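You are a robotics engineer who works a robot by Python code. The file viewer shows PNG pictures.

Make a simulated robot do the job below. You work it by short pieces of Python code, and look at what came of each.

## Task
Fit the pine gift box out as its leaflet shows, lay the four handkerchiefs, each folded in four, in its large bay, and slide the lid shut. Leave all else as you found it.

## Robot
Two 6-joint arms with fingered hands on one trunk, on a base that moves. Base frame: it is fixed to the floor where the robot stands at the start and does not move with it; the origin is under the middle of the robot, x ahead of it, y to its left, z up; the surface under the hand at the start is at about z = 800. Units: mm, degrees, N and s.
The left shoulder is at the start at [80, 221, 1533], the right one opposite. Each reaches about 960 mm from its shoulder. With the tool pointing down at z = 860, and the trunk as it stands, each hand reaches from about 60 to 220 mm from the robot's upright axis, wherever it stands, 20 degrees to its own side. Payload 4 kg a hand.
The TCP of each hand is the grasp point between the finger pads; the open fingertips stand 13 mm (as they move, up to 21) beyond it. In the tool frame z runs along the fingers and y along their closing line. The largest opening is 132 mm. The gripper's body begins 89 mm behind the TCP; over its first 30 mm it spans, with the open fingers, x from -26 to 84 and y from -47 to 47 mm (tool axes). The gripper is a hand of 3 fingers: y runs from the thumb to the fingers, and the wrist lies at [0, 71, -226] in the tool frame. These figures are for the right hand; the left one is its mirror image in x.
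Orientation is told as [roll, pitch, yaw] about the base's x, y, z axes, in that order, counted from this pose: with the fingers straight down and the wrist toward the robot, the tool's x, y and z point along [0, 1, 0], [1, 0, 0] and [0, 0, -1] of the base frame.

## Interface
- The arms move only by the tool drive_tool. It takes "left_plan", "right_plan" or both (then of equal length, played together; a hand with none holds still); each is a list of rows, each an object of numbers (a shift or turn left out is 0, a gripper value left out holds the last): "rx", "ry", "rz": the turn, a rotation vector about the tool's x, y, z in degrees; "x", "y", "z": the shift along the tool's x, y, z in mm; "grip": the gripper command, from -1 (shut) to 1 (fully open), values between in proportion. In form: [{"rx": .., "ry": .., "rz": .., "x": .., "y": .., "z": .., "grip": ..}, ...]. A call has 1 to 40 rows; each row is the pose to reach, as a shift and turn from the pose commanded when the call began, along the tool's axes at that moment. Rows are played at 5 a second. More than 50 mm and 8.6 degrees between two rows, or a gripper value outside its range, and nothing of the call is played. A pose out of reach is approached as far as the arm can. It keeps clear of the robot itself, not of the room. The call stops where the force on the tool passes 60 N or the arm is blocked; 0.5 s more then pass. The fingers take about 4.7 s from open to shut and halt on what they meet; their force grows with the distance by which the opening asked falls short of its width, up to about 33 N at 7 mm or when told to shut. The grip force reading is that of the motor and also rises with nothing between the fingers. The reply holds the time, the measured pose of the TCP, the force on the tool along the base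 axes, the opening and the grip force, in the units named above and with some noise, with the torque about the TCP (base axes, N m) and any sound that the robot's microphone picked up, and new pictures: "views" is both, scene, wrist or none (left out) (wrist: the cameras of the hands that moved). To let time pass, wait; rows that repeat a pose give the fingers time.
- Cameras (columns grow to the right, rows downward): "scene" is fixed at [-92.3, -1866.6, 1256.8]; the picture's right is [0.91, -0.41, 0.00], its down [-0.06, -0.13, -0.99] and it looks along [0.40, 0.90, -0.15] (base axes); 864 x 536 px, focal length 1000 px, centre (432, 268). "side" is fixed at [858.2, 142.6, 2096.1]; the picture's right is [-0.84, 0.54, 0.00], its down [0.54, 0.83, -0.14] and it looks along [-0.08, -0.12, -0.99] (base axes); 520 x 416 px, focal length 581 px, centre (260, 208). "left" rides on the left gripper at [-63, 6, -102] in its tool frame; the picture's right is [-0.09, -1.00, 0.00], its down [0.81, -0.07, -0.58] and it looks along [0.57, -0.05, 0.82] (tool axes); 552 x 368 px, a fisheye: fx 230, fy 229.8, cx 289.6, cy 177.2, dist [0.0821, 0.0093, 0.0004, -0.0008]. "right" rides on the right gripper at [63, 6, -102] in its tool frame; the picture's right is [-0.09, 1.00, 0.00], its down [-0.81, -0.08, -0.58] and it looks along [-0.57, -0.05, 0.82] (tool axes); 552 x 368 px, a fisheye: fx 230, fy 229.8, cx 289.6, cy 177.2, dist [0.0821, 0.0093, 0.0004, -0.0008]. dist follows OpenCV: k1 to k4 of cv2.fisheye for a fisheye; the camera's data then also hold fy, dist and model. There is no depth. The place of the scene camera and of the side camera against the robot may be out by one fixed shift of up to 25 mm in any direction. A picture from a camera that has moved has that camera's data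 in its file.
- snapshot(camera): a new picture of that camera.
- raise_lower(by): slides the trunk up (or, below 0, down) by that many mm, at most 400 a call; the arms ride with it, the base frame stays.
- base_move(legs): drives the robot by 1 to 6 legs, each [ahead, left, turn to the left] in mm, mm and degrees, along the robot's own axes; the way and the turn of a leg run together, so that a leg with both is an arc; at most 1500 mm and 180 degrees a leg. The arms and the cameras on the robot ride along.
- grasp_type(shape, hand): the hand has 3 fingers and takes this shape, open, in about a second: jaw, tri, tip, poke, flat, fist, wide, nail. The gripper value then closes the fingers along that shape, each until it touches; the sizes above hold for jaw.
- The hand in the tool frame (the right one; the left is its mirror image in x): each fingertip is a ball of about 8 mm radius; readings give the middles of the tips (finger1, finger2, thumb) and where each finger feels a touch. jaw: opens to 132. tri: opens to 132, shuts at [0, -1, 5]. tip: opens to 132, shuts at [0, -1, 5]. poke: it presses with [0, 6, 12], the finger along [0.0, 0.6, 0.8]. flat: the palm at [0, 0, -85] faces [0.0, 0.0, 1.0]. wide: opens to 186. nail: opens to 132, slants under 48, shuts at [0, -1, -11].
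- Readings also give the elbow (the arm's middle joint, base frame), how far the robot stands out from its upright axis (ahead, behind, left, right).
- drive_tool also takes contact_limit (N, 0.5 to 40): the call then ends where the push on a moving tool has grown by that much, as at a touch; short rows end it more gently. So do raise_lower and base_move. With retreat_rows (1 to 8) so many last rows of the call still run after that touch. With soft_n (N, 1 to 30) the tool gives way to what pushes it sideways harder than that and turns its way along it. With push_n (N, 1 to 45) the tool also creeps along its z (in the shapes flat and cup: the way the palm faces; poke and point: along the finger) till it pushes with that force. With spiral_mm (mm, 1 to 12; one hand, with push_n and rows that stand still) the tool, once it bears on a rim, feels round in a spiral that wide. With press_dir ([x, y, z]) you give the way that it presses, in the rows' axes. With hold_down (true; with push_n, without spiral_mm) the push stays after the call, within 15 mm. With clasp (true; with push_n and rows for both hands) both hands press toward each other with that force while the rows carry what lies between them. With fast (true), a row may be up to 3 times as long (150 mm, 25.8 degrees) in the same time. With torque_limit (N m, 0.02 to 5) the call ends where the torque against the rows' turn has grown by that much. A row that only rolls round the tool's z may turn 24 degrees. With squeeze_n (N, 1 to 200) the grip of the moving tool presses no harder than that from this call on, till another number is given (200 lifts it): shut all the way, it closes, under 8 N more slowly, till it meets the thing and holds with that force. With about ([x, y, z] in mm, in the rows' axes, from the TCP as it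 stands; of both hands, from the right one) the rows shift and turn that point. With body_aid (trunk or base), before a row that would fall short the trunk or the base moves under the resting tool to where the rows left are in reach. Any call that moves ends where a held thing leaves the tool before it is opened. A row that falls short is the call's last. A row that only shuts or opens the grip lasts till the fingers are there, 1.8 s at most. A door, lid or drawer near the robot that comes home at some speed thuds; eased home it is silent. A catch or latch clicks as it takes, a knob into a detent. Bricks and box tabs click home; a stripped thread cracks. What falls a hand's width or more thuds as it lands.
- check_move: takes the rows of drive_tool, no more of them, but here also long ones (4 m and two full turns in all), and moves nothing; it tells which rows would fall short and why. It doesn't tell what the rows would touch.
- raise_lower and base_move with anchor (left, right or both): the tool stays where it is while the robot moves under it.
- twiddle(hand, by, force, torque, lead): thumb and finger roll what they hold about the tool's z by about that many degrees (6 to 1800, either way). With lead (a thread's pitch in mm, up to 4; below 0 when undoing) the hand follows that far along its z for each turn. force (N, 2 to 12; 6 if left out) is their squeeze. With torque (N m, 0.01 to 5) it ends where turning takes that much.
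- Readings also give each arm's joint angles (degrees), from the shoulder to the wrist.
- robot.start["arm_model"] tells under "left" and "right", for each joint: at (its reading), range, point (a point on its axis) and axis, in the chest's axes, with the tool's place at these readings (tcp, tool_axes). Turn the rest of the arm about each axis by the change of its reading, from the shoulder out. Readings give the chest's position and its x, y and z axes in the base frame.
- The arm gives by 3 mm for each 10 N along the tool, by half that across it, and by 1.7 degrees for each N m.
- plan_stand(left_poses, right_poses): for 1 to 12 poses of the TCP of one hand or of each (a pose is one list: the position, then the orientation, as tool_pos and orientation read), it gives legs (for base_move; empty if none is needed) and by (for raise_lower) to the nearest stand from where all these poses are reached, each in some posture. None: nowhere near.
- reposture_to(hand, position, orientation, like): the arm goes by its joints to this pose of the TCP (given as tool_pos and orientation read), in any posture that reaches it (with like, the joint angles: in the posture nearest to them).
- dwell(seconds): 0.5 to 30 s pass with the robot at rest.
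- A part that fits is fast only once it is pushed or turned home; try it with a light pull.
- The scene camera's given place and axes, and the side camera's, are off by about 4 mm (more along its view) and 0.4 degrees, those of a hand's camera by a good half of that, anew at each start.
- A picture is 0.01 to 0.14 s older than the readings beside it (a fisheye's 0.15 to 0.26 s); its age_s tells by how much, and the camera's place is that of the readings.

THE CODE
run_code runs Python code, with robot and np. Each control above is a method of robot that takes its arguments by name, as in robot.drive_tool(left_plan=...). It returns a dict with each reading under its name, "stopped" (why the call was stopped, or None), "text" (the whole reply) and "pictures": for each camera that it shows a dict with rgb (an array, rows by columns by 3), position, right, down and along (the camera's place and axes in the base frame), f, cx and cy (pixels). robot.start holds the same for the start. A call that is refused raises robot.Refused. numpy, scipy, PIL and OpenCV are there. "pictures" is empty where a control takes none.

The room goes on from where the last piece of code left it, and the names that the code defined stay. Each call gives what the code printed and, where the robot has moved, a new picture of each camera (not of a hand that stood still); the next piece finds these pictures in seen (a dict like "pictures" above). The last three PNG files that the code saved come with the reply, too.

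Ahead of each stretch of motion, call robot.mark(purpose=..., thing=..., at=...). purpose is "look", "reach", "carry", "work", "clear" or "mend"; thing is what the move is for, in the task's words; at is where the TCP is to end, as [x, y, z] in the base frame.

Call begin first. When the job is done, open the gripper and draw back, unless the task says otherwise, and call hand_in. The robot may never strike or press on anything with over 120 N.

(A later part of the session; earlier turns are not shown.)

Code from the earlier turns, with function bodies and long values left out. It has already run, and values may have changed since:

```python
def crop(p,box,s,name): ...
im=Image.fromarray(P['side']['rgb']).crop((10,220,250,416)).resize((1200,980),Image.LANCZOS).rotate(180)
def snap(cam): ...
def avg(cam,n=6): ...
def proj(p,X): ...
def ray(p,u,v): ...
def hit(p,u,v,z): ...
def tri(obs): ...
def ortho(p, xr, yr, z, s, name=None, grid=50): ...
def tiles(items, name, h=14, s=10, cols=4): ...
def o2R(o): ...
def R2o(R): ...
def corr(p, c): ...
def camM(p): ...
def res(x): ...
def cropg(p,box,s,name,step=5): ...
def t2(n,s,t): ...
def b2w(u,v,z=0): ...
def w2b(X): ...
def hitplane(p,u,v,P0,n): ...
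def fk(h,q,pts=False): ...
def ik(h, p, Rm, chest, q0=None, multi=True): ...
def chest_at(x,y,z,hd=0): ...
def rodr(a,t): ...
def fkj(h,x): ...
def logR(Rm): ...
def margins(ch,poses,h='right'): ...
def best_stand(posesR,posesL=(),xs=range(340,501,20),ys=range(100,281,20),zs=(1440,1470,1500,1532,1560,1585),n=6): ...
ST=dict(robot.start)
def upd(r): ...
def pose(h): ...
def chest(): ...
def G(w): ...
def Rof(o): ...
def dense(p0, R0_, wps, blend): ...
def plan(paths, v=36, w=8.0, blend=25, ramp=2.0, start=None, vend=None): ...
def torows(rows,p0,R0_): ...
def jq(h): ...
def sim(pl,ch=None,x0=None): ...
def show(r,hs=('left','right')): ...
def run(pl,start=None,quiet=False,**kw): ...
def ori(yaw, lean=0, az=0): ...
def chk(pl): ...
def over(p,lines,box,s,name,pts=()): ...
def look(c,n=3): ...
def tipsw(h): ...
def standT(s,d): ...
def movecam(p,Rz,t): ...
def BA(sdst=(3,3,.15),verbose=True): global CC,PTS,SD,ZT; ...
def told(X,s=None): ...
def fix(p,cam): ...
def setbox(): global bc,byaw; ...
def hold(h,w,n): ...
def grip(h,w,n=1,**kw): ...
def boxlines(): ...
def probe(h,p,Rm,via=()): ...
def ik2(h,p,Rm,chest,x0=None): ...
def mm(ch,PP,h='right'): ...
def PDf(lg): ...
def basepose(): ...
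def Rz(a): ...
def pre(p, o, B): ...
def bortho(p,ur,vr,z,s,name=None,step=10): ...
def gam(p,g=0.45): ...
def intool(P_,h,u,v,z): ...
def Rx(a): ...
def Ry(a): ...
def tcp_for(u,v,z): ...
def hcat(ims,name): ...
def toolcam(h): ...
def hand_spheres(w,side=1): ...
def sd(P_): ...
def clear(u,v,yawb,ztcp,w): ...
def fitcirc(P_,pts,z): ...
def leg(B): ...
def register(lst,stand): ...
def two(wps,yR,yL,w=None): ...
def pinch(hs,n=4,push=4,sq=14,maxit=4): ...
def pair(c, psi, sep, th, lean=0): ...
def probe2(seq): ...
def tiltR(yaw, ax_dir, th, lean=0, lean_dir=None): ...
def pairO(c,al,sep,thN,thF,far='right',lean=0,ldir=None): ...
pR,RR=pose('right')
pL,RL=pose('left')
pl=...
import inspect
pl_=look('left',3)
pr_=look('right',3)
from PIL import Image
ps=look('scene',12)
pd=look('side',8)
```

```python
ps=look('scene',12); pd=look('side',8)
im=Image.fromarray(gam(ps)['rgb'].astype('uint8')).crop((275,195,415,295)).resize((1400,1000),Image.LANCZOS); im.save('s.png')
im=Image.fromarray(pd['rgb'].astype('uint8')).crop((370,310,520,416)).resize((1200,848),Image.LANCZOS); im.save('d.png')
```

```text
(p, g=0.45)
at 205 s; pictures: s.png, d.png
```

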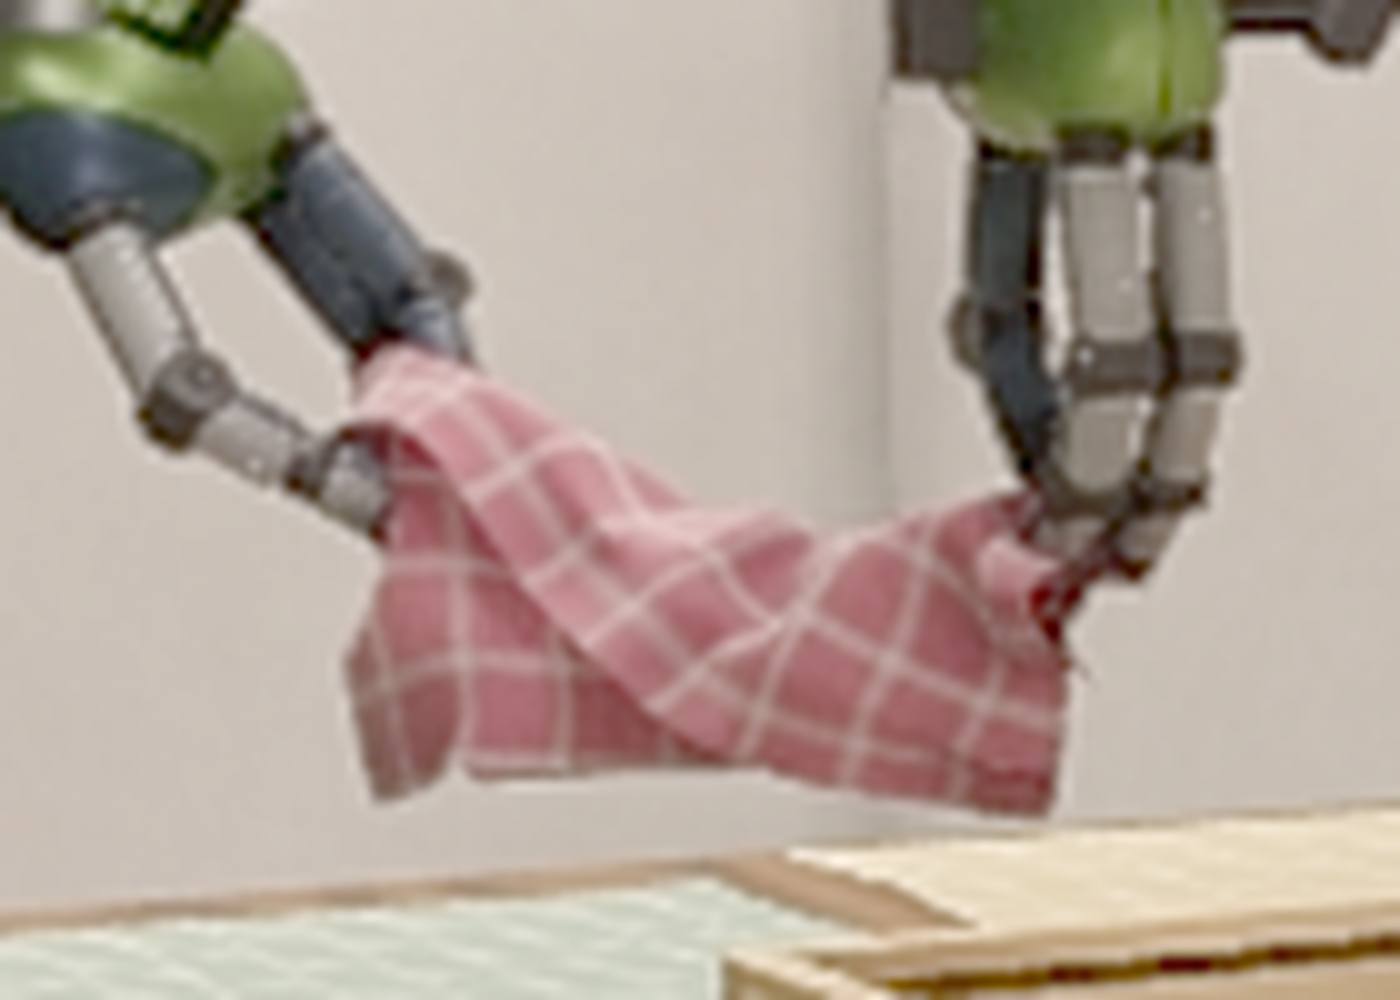

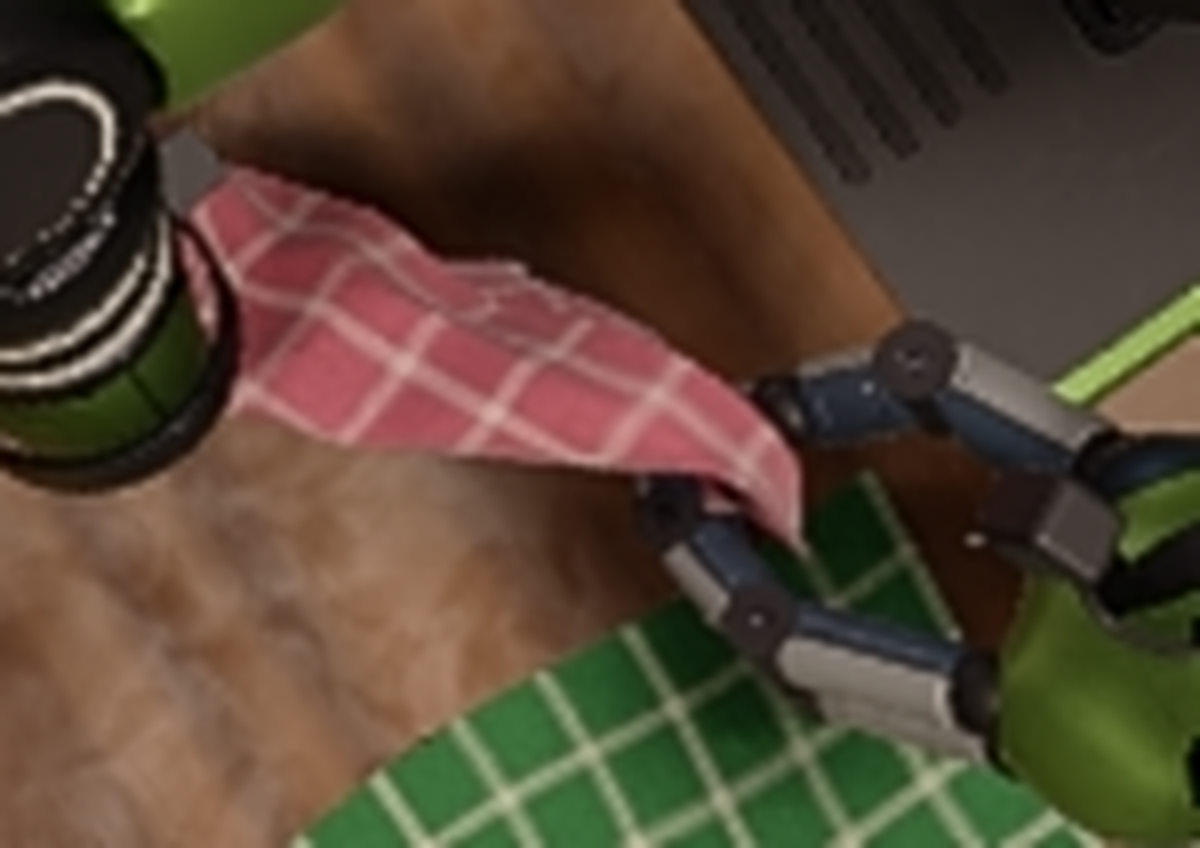

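```python
pL,RL=pose('left'); pR,RR=pose('right')
print(ST['left_joints'] if 'left_joints' in ST else [k for k in ST])
```

```text
['stopped', 'text', 'time_s', 'left_tool_pos', 'left_orientation', 'left_wrist_force', 'left_wrist_torque', 'left_grip_width', 'left_finger_force', 'left_shape', 'left_fingertips', 'left_joint angles', 'left_elbow', 'right_tool_pos', 'right_orientation', 'right_wrist_force', 'right_wrist_torque', 'right_grip_width', 'right_finger_force', 'right_shape', 'right_fingertips', 'right_joint angles', 'right_elbow', 'trunk travel left (down, up)', 'robot x, y, heading', 'stands out', 'chest position', 'chest axes', 'pictures', 'arm_model', "left joints allow a turn about the tool's z of", "right joints allow a turn about the tool's z of", 'left_mean force', 'right_mean force', 'right_touch', 'stopped in row 15 (right hand)', 'stopped in row 8 (right hand)', 'stopped in row 4 (right hand)', 'stopped in row 14 (right hand)', 'stopped in row 10 (right hand)', 'left_touch', 'stopped in row 11 (right hand)', 'stopped in row 11 (left hand)', 'stopped in row 10 (left hand)']
at 205 s; pictures: none, as the robot has not moved
```

```python
pL,RL=pose('left'); pR,RR=pose('right')
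for yawR,azR in [(0,90),(15,105),(-15,75)]:
    pl=plan({'left':[((605,460,1010),ori(15,42,-62),None),((615,465,1100),ori(8,42,-72),None),((630,470,1190),ori(0,42,-85),None)],
         'right':[((722,325,985),ori(-80,0,0),45),((715,300,1000),ori(-45,25,azR),45),((670,290,965),ori(yawR,58,azR),45)]},v=[16,30,30],w=8)
    print(yawR); chk(pl)
```

```text
0
left 18 rows; margins [11, 11, 12, 12, 13, 10, 6, 3, -1, -4, -7, -10, -12, -15, -17, -20, -21, -22] end [ -15.   -2.  124.   68. -135.   44.] max dj 4
right 18 rows; margins [14, 13, 12, 11, 7, 3, -2, -7, -12, -16, -18, -20, -21, -22, -22, -22, -21, -21] end [  24.    9.   64.   28. -134.  -39.] max dj 12
left hand would fall short: row 10, 11, 12, 13, 14, 15, 16, 17, 18 (row 10: joint 5 at its end (1 is at the shoulder); short by 6.0 mm and 1.0 degrees; no clear posture reaches the last pose from here; it does with the base 141.0 mm ahead and 141.0 to the left; it does with the tool turned by [-1.0, -22.0, 20.0] degrees about the base axes; with body_aid the robot looks for a place from which the rows are in reach)
right hand would fall short: row 8, 9, 10, 11, 12, 13, 14, 15, 16, 17, 18 (row 8: joint 5 at its end (1 is at the shoulder); short by 7.0 mm and 8.0 degrees; the last pose is in reach with the trunk moved by -750.0 mm; with body_aid the robot looks for a place from which the rows are in reach)
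15
left 19 rows; margins [11, 11, 12, 12, 13, 9, 5, 2, -2, -5, -7, -9, -12, -14, -16, -18, -20, -21, -22] end [ -15.   -2.  124.   68. -135.   45.] max dj 4
right 19 rows; margins [14, 13, 12, 11, 6, 0, -5, -11, -16, -20, -22, -24, -26, -26, -26, -26, -24, -22, -22] end [  18.   16.   54.   15. -135.  -52.] max dj 12
left hand would fall short: row 10, 11, 12, 13, 14, 15, 16, 17, 18, 19 (row 10: joint 5 at its end (1 is at the shoulder); short by 8.0 mm and 1.0 degrees; no clear posture reaches the last pose from here; it does with the base 141.0 mm ahead and 141.0 to the left; it does with the tool turned by [-1.0, -22.0, 20.0] degrees about the base axes; with body_aid the robot looks for a place from which the rows are in reach)
right hand would fall short: row 7, 8, 9, 10, 11, 12, 13, 14, 15, 16, 17, 18, 19 (row 7: joint 5 at its end (1 is at the shoulder); short by 5.0 mm and 4.0 degrees; no clear posture reaches the last pose from here; it does with the base 450.0 mm ahead and 0.0 to the left; with body_aid the robot looks for a place from which the rows are in reach)
-15
left 17 rows; margins [11, 11, 12, 12, 13, 10, 7, 3, 0, -3, -7, -10, -13, -16, -19, -21, -22] end [ -15.   -2.  124.   68. -135.   44.] max dj 4
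right 17 rows; margins [14, 13, 12, 11, 8, 5, 0, -4, -8, -12, -13, -15, -16, -16, -17, -17, -17] end [  29.    2.   72.   39. -130.  -27.] max dj 12
left hand would fall short: row 11, 12, 13, 14, 15, 16, 17 (row 11: joint 5 at its end (1 is at the shoulder); short by 17.0 mm and 2.0 degrees; no clear posture reaches the last pose from here; it does with the base 141.0 mm ahead and 141.0 to the left; it does with the tool turned by [-1.0, -22.0, 20.0] degrees about the base axes; with body_aid the robot looks for a place from which the rows are in reach)
right hand would fall short: row 8, 9, 10, 11, 12, 13, 14, 15, 16, 17 (row 8: joint 5 at its end (1 is at the shoulder); short by 3.0 mm and 3.0 degrees; the last pose is in reach with the trunk moved by -650.0 mm; with body_aid the robot looks for a place from which the rows are in reach)
at 205 s; pictures: scene, side
```

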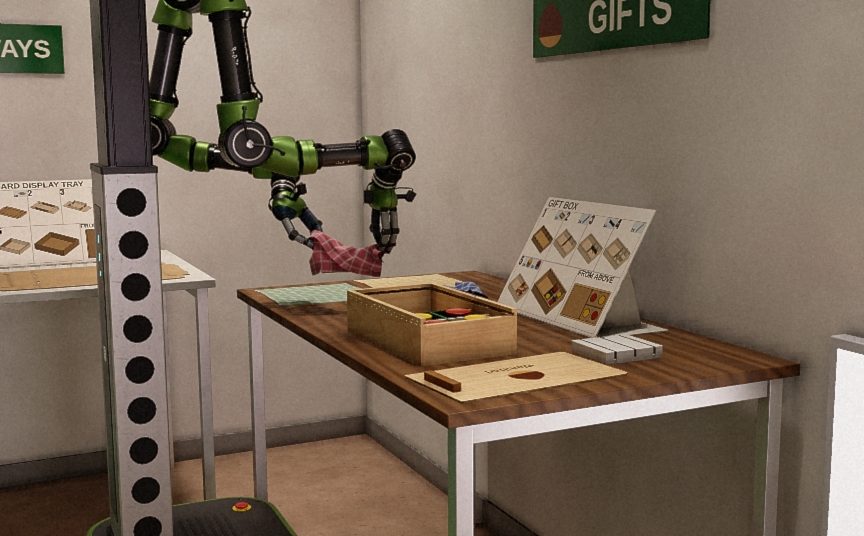

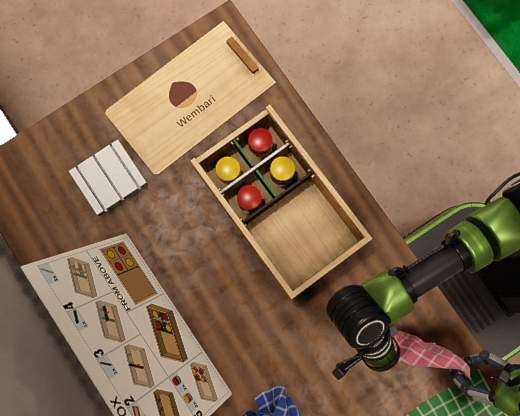

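```python
for h in ['left','right']:
    print(h,[ (j['range']) for j in robot.start['arm_model'][h]['joints']] if 'joints' in robot.start['arm_model'][h] else robot.start['arm_model'][h].keys(), jq(h))
def marg(h,p,o,ch=None,x0=None):
    x,m=ik2(h,np.asarray(p,float),o,ch or chest(),jq(h) if x0 is None else x0); return round(m)
print('left high')
for yaw in [-20,0,20,45,70]:
    print(yaw,[[marg('left',(640,470,1180),ori(yaw,ln,az)) for ln in (30,45,60,75)] for az in (-85,-65,-45,-25)])
print('right low')
for yaw in [-60,-45,-30,-15,0]:
    print(yaw,[[marg('right',(640,380,930),ori(yaw,ln,yaw+90+d)) for ln in (40,55,70,85)] for d in (0,-15,-30)])
```

```text
left dict_keys(['at', 'range', 'point', 'axis', 'slides', 'tcp', 'tool_axes']) [-23.8 -21.5 104.1  47.4 -84.5  23.5]
right dict_keys(['at', 'range', 'point', 'axis', 'slides', 'tcp', 'tool_axes']) [  2.3  -1.7  94.6  39.8 -98.7  83.8]
left high
-20 [[-34, -25, -18, -13], [-29, -16, -2, 9], [-26, -8, 5, 0], [-27, -9, 4, 1]]
0 [[-26, -20, -15, -12], [-22, -11, -1, 6], [-19, -3, 6, 0], [-20, -1, 4, -2]]
20 [[-16, -12, -9, -9], [-12, -4, 3, 7], [-9, 6, 6, 0], [-9, 4, 4, -4]]
45 [[-2, 1, 1, 0], [2, 9, 12, 10], [6, 8, 3, -1], [7, 4, 0, -6]]
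70 [[13, 16, 15, 12], [12, 12, 8, 7], [8, 6, 0, -2], [5, 4, -4, -7]]
right low
-60 [[3, -2, -2, 4], [2, -1, -2, 1], [2, -2, -2, 2]]
-45 [[7, 3, 6, 8], [5, -1, -3, 2], [3, -1, -2, 1]]
-30 [[6, 4, 2, 0], [8, 4, 4, 9], [6, 0, -3, -1]]
-15 [[-4, -5, -6, -5], [6, 7, 6, 5], [10, 4, 2, 6]]
0 [[-10, -11, -10, -99], [-2, -2, -2, -1], [7, 10, 9, 12]]
at 205 s; pictures: none, as the robot has not moved
```

```python
pl=plan({'left':[((605,460,1005),ori(26,43,-57),None),((620,465,1090),ori(40,47,-61),None),((640,470,1175),ori(52,50,-65),None)],
         'right':[((722,325,972),ori(-80,0,0),45),((705,295,975),ori(-60,15,30),45),((665,265,960),ori(-30,40,50),45)]},v=[13,28,28],w=8)
if chk(pl):
    robot.mark(purpose='mend',thing='pink handkerchief',at=[640,470,1175])
    r=run(pl)
    ps=look('scene',8); pd=look('side',6); pl_=look('left',3); pr_=look('right',3)
    cropg(gam(ps,0.6),(265,110,425,300),6,'s.png',step=10)
    Image.fromarray(np.hstack([pl_['rgb'],pr_['rgb']]).astype('uint8')).resize((1656,552),Image.LANCZOS).save('w.png')
```

```text
left 14 rows; margins [11, 11, 10, 10, 10, 10, 10, 10, 10, 11, 12, 13, 13, 13] end [ -8. -18. 127.  76. -99.  63.] max dj 5
right 14 rows; margins [14, 14, 13, 13, 11, 9, 7, 5, 3, 1, -2, -4, -5, -6] end [  29.  -10.   95.   36. -119.   -5.] max dj 12
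right hand would fall short: row 12, 13, 14 (row 12: joint 5 at its end (1 is at the shoulder); short by 6.0 mm and 4.0 degrees; no clear posture reaches the last pose from here; it does with the base -100.0 mm ahead and 0.0 to the left; it does with the tool turned by [5.0, -13.0, -5.0] degrees about the base axes; with body_aid the robot looks for a place from which the rows are in reach)
at 205 s; pictures: scene, side
```

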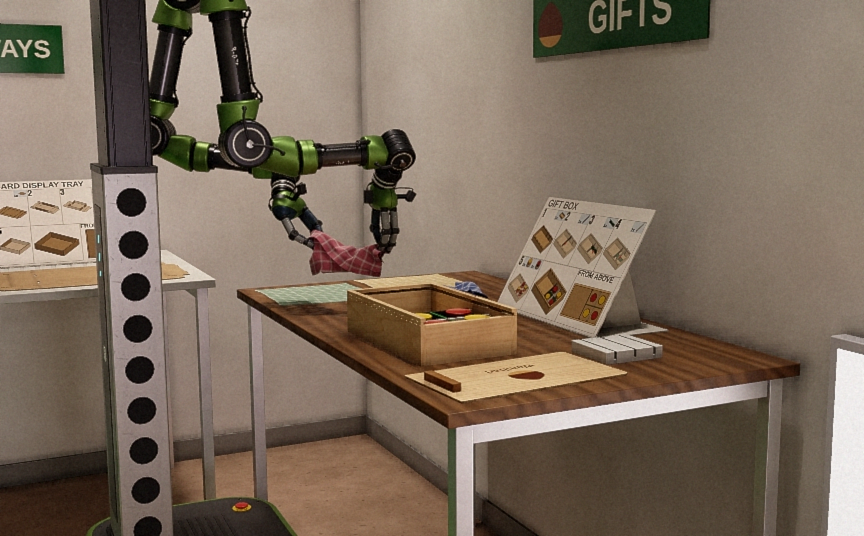

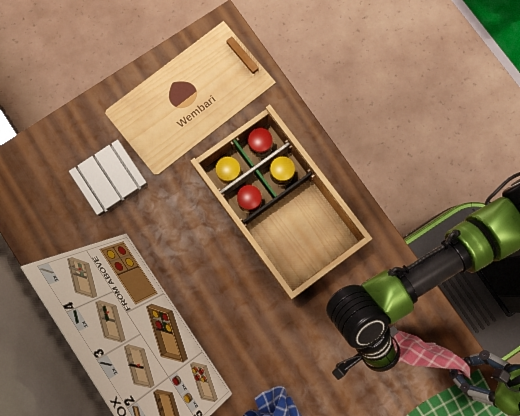

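```python
pl=plan({'left':[((612,462,1005),ori(26,43,-57),None),((645,475,1090),ori(40,47,-61),None),((690,490,1175),ori(52,50,-65),None)],
         'right':[((727,322,968),ori(-80,0,0),45),((722,315,965),ori(-62,15,30),45),((705,310,950),ori(-38,38,48),45)]},v=[13,28,28],w=8)
if chk(pl):
    robot.mark(purpose='mend',thing='pink handkerchief',at=[690,490,1175])
    r=run(pl)
    ps=look('scene',8); pd=look('side',6); pl_=look('left',3); pr_=look('right',3)
    cropg(gam(ps,0.6),(275,110,435,300),6,'s.png',step=10)
    Image.fromarray(np.hstack([pl_['rgb'],pr_['rgb']]).astype('uint8')).resize((1656,552),Image.LANCZOS).save('w.png')
```

```text
left 13 rows; margins [11, 11, 11, 11, 11, 12, 12, 13, 12, 11, 10, 10, 10] end [  -3.  -10.  121.   78. -103.   63.] max dj 5
right 13 rows; margins [14, 14, 13, 13, 12, 11, 10, 9, 8, 7, 5, 4, 3] end [  19.   -8.   91.   44. -110.   11.] max dj 11
every row is in reach
t 207.9 stopped: None
  left [688.0, 490.5, 1176.0] [-46.8, 20.3, 43.1] F [1.5, -1.0, -4.9] T [-0.5, 0.02, -0.16] w 0.0 gf 10.2
  right [704.0, 310.1, 950.3] [37.7, -2.4, -38.7] F [0.7, -3.6, -3.6] T [0.73, -0.1, 0.22] w 45.4 gf 0.1
   | left joints allow a turn about the tool's z of: [20.0, -110.0]
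   | right joints allow a turn about the tool's z of: [150.0, -180.0]
at 209 s; pictures: scene, right, left, side, s.png, w.png
```

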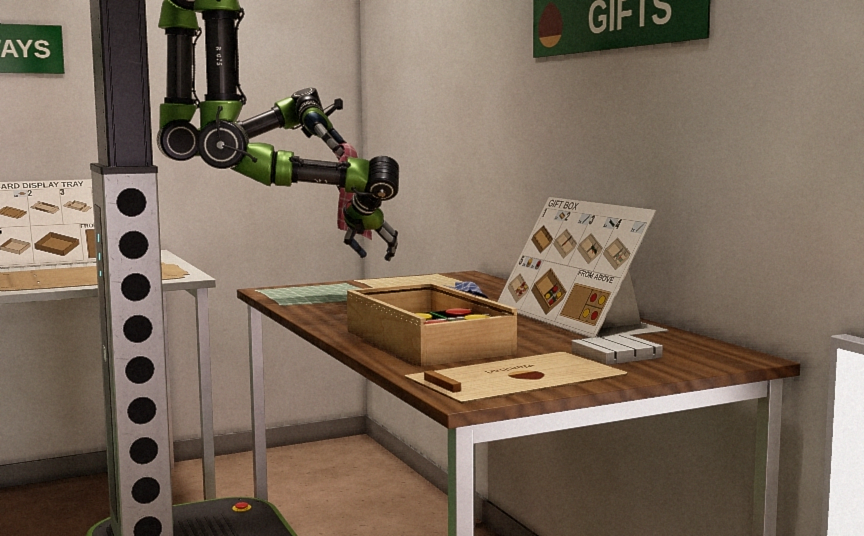

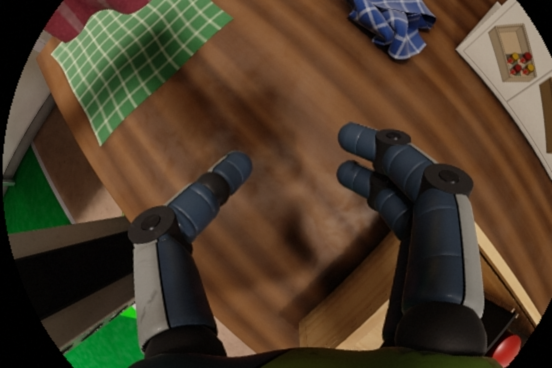

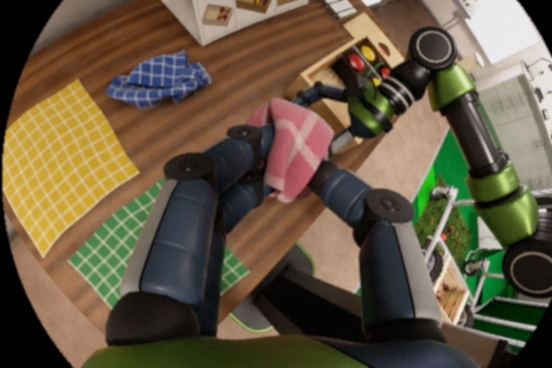

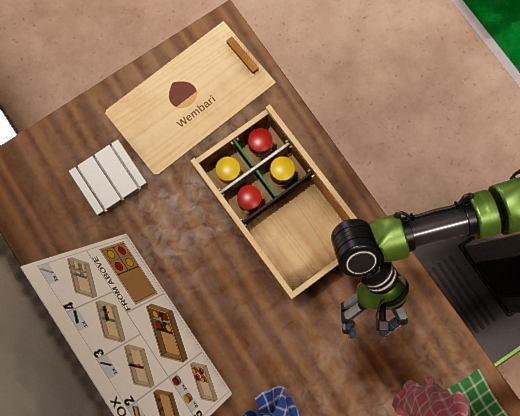

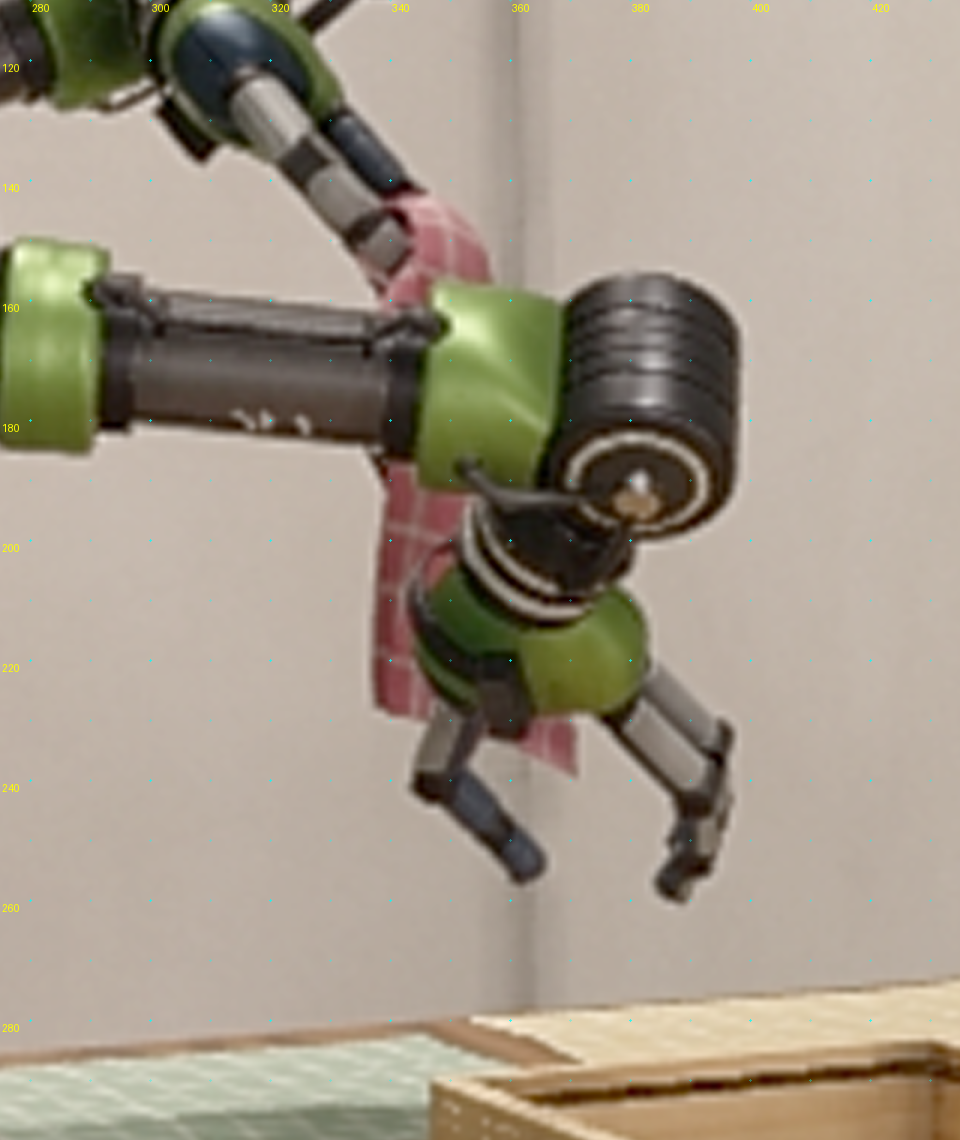

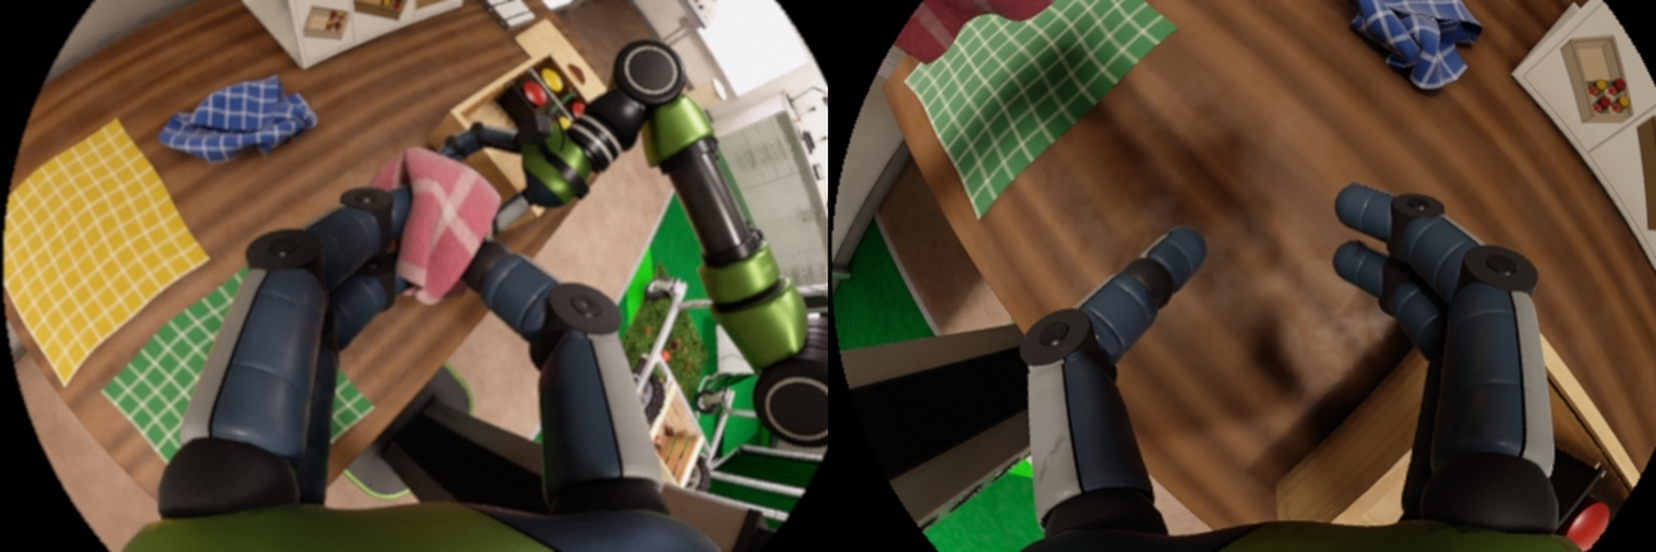

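```python
pd=look('side',12); pr_=look('right',8); pl_=look('left',8)
cropg(gam(pd,0.7),(370,355,490,416),10,'d.png',step=10)
cropg(gam(pr_,0.5),(20,0,200,80),7,'r.png',step=10)
cropg(gam(pl_,0.8),(200,70,380,230),6,'l.png',step=10)
for uv in [(371,238),(337.5,227),(337,200)]:
    print(uv,hitplane(ps,*uv,np.array([690,480,0]),np.array([0.4,0.9,0])).round())
print(tipsw('left'))
```

```text
(371, 238) [750. 453. 966.]
(337.5, 227) [674. 487. 994.]
(337, 200) [ 674.  487. 1061.]
[array([ 703.42,  486.24, 1177.82]), array([ 685.39,  492.85, 1162.79]), array([ 686.18,  483.03, 1174.75])]
at 209 s; pictures: d.png, r.png, l.png
```

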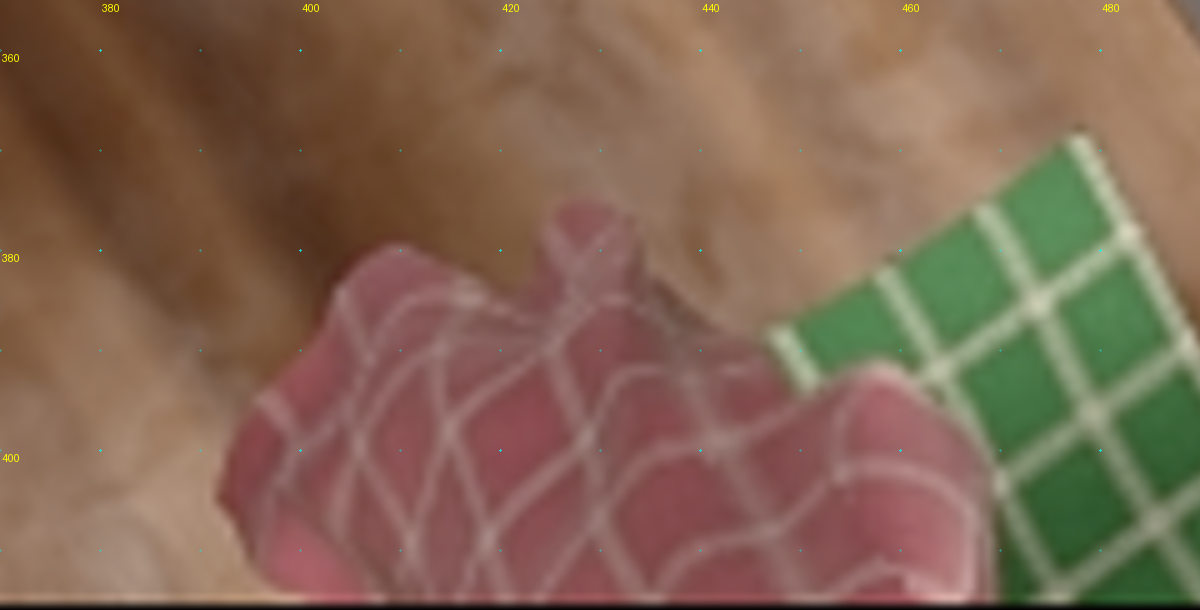

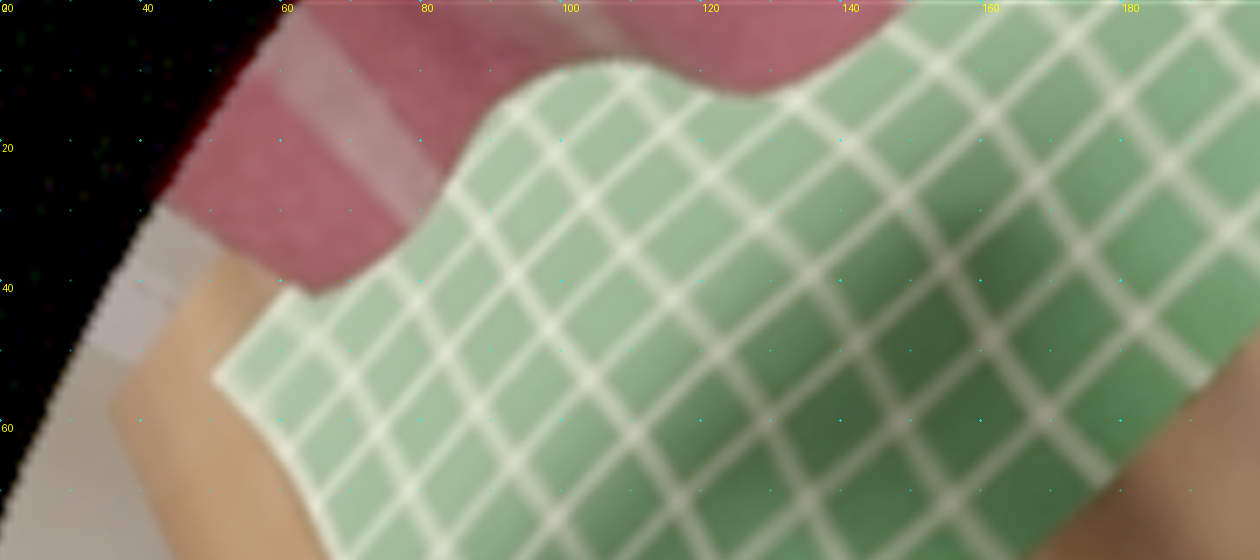

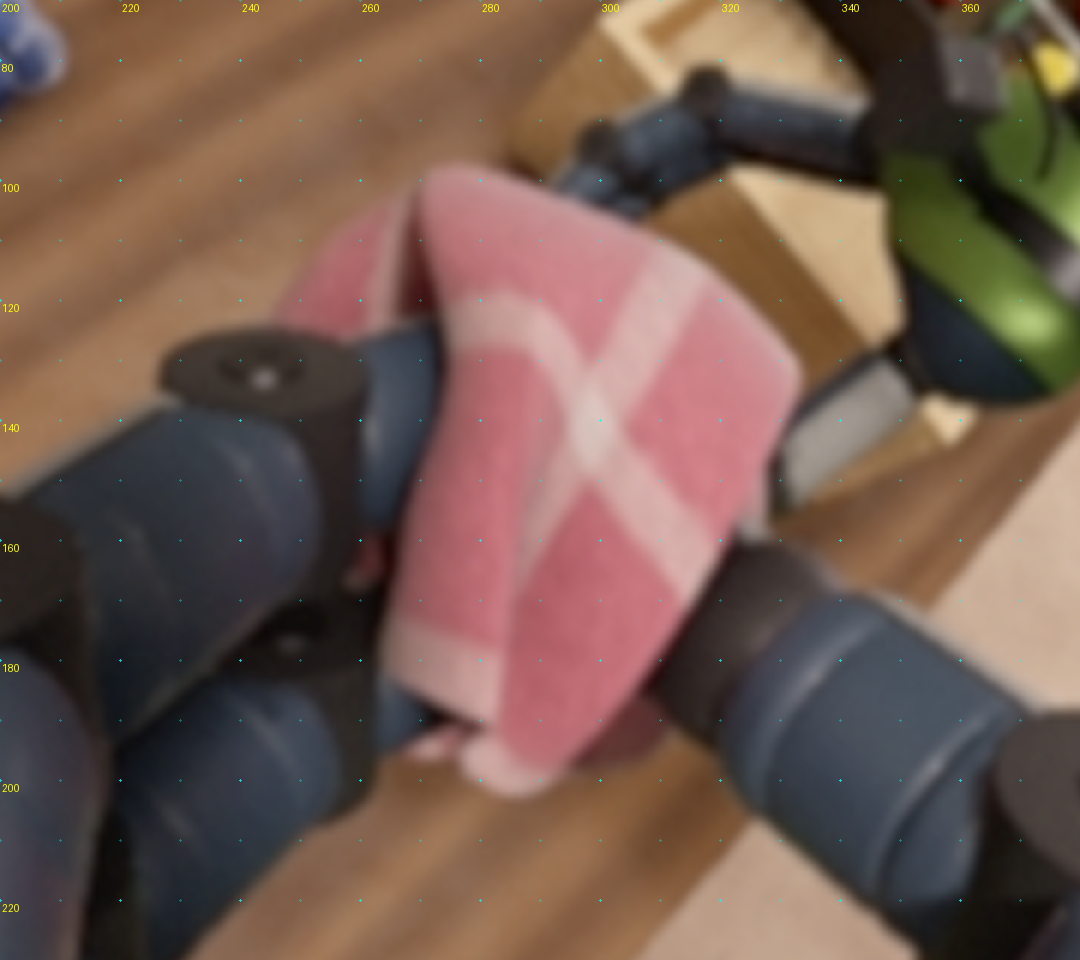

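```python
ps=look('scene',16)
cropg(gam(ps,0.6),(330,195,400,260),16,'s.png',step=5)
def rayline(p,u,v,d0,d1):
    w=ray(p,u,v); w=w/np.linalg.norm(w); o=np.asarray(p['position']); return [o+w*d0,o+w*d1]
o=np.asarray(ps['position'])
for uv in [(371,238),(337.5,227)]:
    w=ray(ps,*uv); w/=np.linalg.norm(w)
    for y in (400,430,460,490,520,550):
        X=o+w*(y-o[1])/w[1]; print(uv,X.round(),proj(pd,X).round(1),proj(pr_,X).round(1),proj(pl_,X).round(1))
over(gam(pd,0.7),[rayline(ps,371,238,2380,2600),rayline(ps,337.5,227,2380,2600)],np.array((370,355,490,416)),10,'d.png')
```

```text
(371, 238) [730. 400. 973.] [386.5 377.3] [213.9   5.4] [256.9 134.4]
(371, 238) [741. 430. 969.] [390.3 394.1] [202.4 -23.4] [236.1 140.5]
(371, 238) [752. 460. 965.] [394.2 411. ] [193.9 -45. ] [214.6 147.1]
(371, 238) [763. 490. 961.] [398. 428.] [187.3 -61.6] [192.5 154.2]
(371, 238) [775. 520. 958.] [401.9 444.9] [182.1 -74.8] [170.2 161.6]
(371, 238) [786. 550. 954.] [405.8 461.9] [177.9 -85.3] [148.  169.2]
(337.5, 227) [ 645.  400. 1004.] [427.9 353.6] [50.6 97. ] [301.9 175.3]
(337.5, 227) [ 655.  430. 1000.] [432.4 370.6] [53.2 48.3] [281.7 183.6]
(337.5, 227) [665. 460. 997.] [437.  387.5] [57.9 12.1] [260.  192.5]
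(337.5, 227) [675. 490. 994.] [441.5 404.5] [ 63.1 -15.1] [237.2 201.8]
(337.5, 227) [685. 520. 990.] [446.1 421.6] [ 68.1 -36. ] [213.6 211.5]
(337.5, 227) [695. 550. 987.] [450.7 438.6] [ 72.6 -52.4] [189.6 221.3]
at 209 s; pictures: s.png, d.png
```

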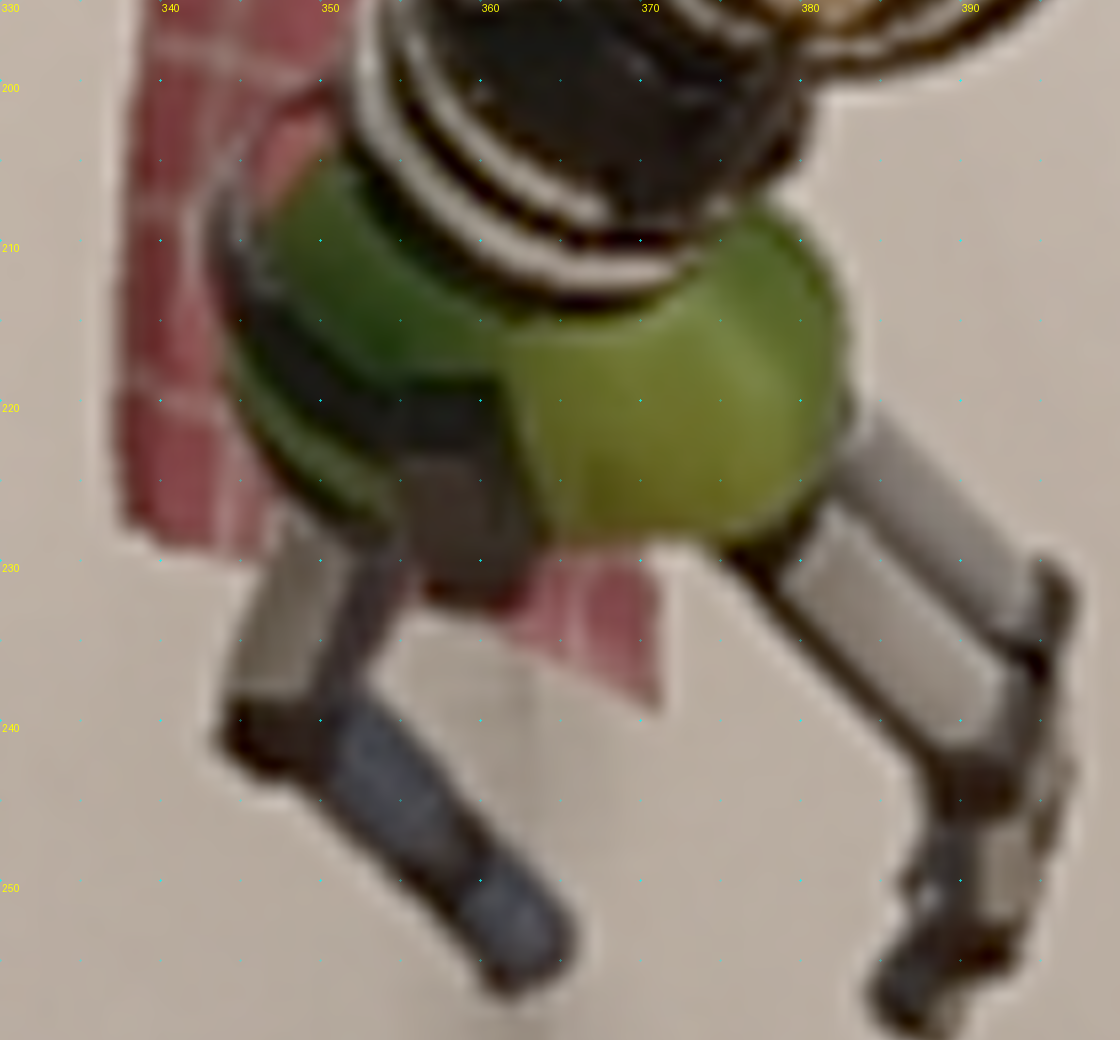

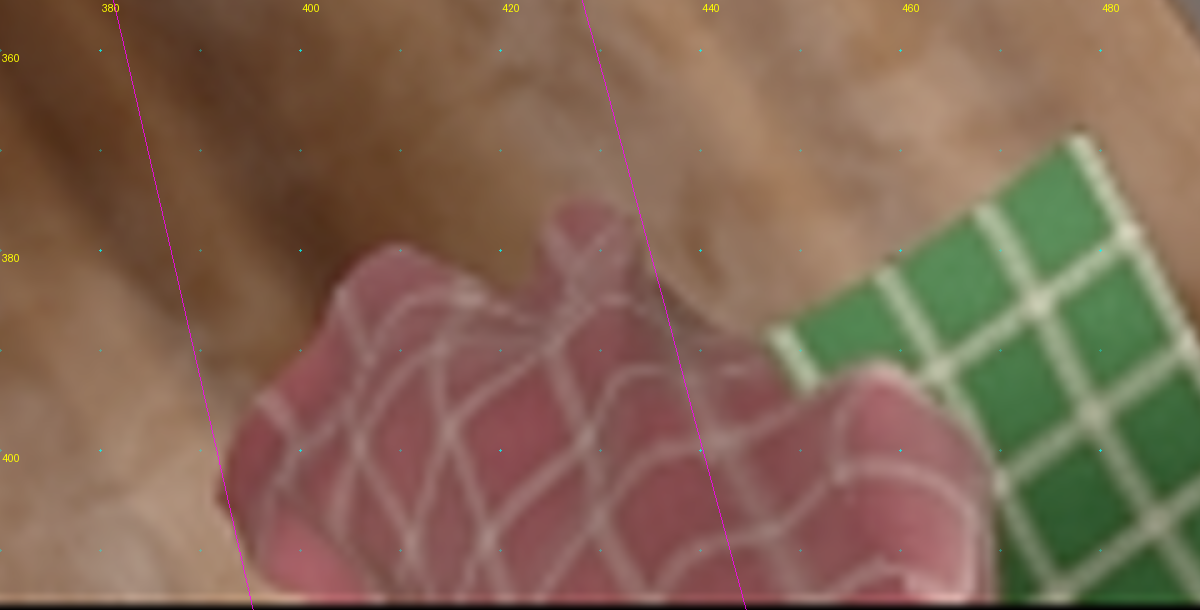

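```python
pl=plan({'left':[((690,400,1110),ori(48,48,-66),None),((690,292,1030),ori(42,46,-68),None),((684,296,985),ori(38,44,-68),None),((672,350,915),ori(32,40,-68),None),((655,415,860),ori(27,36,-68),None),((645,462,829),ori(24,33,-68),None)],
         'right':[((670,190,985),ori(-42,32,40),45),((620,110,1010),ori(-45,28,35),45),((615,105,1010),ori(-45,28,35),45),((615,110,1008),ori(-44,28,35),45),((618,125,1004),ori(-42,28,35),45),((620,140,1000),ori(-40,28,35),45)]},v=[30,26,12,14,14,12],w=6,blend=[25,15,15,15,15])
ok=chk(pl)
```

```text
left 33 rows; margins [10, 13, 16, 20, 23, 25, 26, 28, 30, 32, 34, 34, 35, 35, 35, 35, 34, 34, 34, 34, 34, 33, 33, 33, 32, 32, 32, 31, 31, 30, 30, 30, 30] end [-19.  -1.  63.  49. -83.  15.] max dj 5
right 33 rows; margins [2, 0, -4, -7, -10, -13, -15, -17, -18, -20, -21, -22, -22, -22, -22, -22, -22, -22, -21, -21, -21, -21, -21, -21, -20, -20, -20, -19, -19, -19, -18, -18, -18] end [  46.   -9.  105.   24. -131.   -6.] max dj 4
right hand would fall short: row 3, 4, 5, 6, 7, 8, 9, 10, 11, 12, 13, 14, 15, 16, 17, 18, 19, 20, 21, 22, 23, 24, 25, 26, 27, 28, 29, 30, 31, 32, 33 (row 3: joint 5 at its end (1 is at the shoulder); short by 11.0 mm and 1.0 degrees; no clear posture reaches the last pose from here; it does with the base -141.0 mm ahead and -141.0 to the left; it does with the tool turned by [-27.0, -1.0, -12.0] degrees about the base axes; with body_aid the robot looks for a place from which the rows are in reach)
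at 209 s; pictures: scene, side
```

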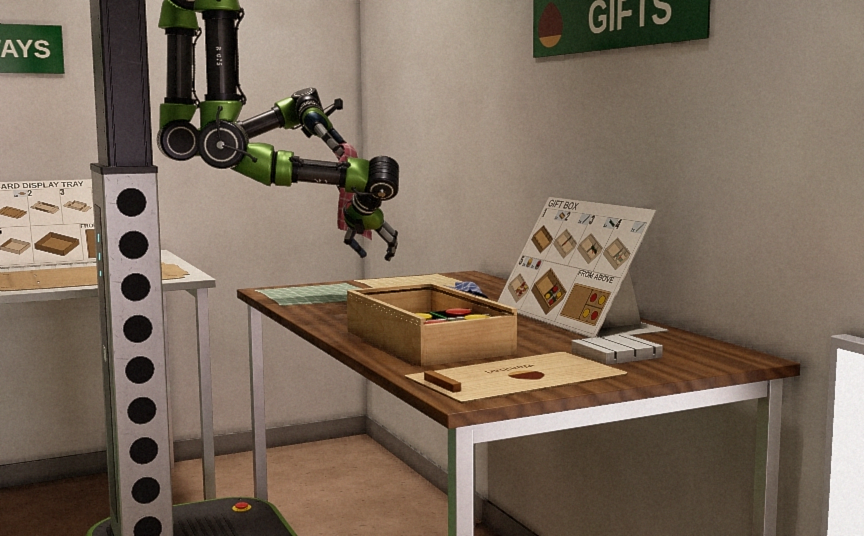

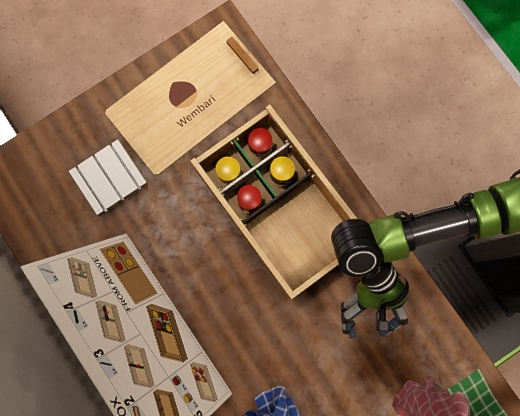

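```python
Ro=ori(-22,32,-12)
pl=plan({'left':[((690,400,1110),ori(48,48,-66),None),((690,292,1030),ori(42,46,-68),None),((684,296,985),ori(38,44,-68),None),((672,350,915),ori(32,40,-68),None),((655,415,860),ori(27,36,-68),None),((645,462,829),ori(24,33,-68),None)],
         'right':[((695,200,955),ori(-30,33,12),45),((665,110,960),Ro,45),((665,110,960),Ro,45),((665,110,960),Ro,45),((665,110,960),Ro,45),((665,110,960),Ro,45)]},v=[30,26,12,14,14,12],w=6,blend=[25,15,15,15,15])
if chk(pl):
    robot.mark(purpose='mend',thing='pink handkerchief',at=[645,462,829])
    r=run(pl)
    ps=look('scene',8); pd=look('side',8); pl_=look('left',3); pr_=look('right',3)
    ortho(gam(pd,0.7),(540,840),(180,560),802,3,'d.png')
    cropg(gam(ps,0.6),(275,220,435,320),7,'s.png',step=10)
```

```text
left 33 rows; margins [10, 13, 16, 20, 23, 25, 26, 28, 30, 32, 34, 34, 35, 35, 35, 35, 34, 34, 34, 34, 34, 33, 33, 33, 32, 32, 32, 31, 31, 30, 30, 30, 30] end [-19.  -1.  63.  49. -83.  15.] max dj 5
right 33 rows; margins [3, 3, 4, 6, 8, 9, 9, 9, 9, 9, 9, 9, 9, 9, 9, 9, 9, 9, 9, 9, 9, 9, 9, 9, 9, 9, 9, 9, 9, 9, 9, 9, 9] end [  33.  -14.  107.    3. -102.  -12.] max dj 5
every row is in reach
t 216.1 stopped: None
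  left [646.3, 461.5, 828.3] [-32.8, 1.0, 23.6] F [0.9, -0.6, -3.3] T [-0.22, 0.12, -0.05] w 0.0 gf 10.2
  right [665.6, 109.8, 959.6] [6.2, -31.5, -23.6] F [-2.2, -2.5, -1.2] T [0.27, -0.39, 0.14] w 45.4 gf 0.1
   | left joints allow a turn about the tool's z of: [200.0, -130.0]
   | right joints allow a turn about the tool's z of: [130.0, -120.0]
at 217 s; pictures: scene, right, left, side, d.png, s.png
```

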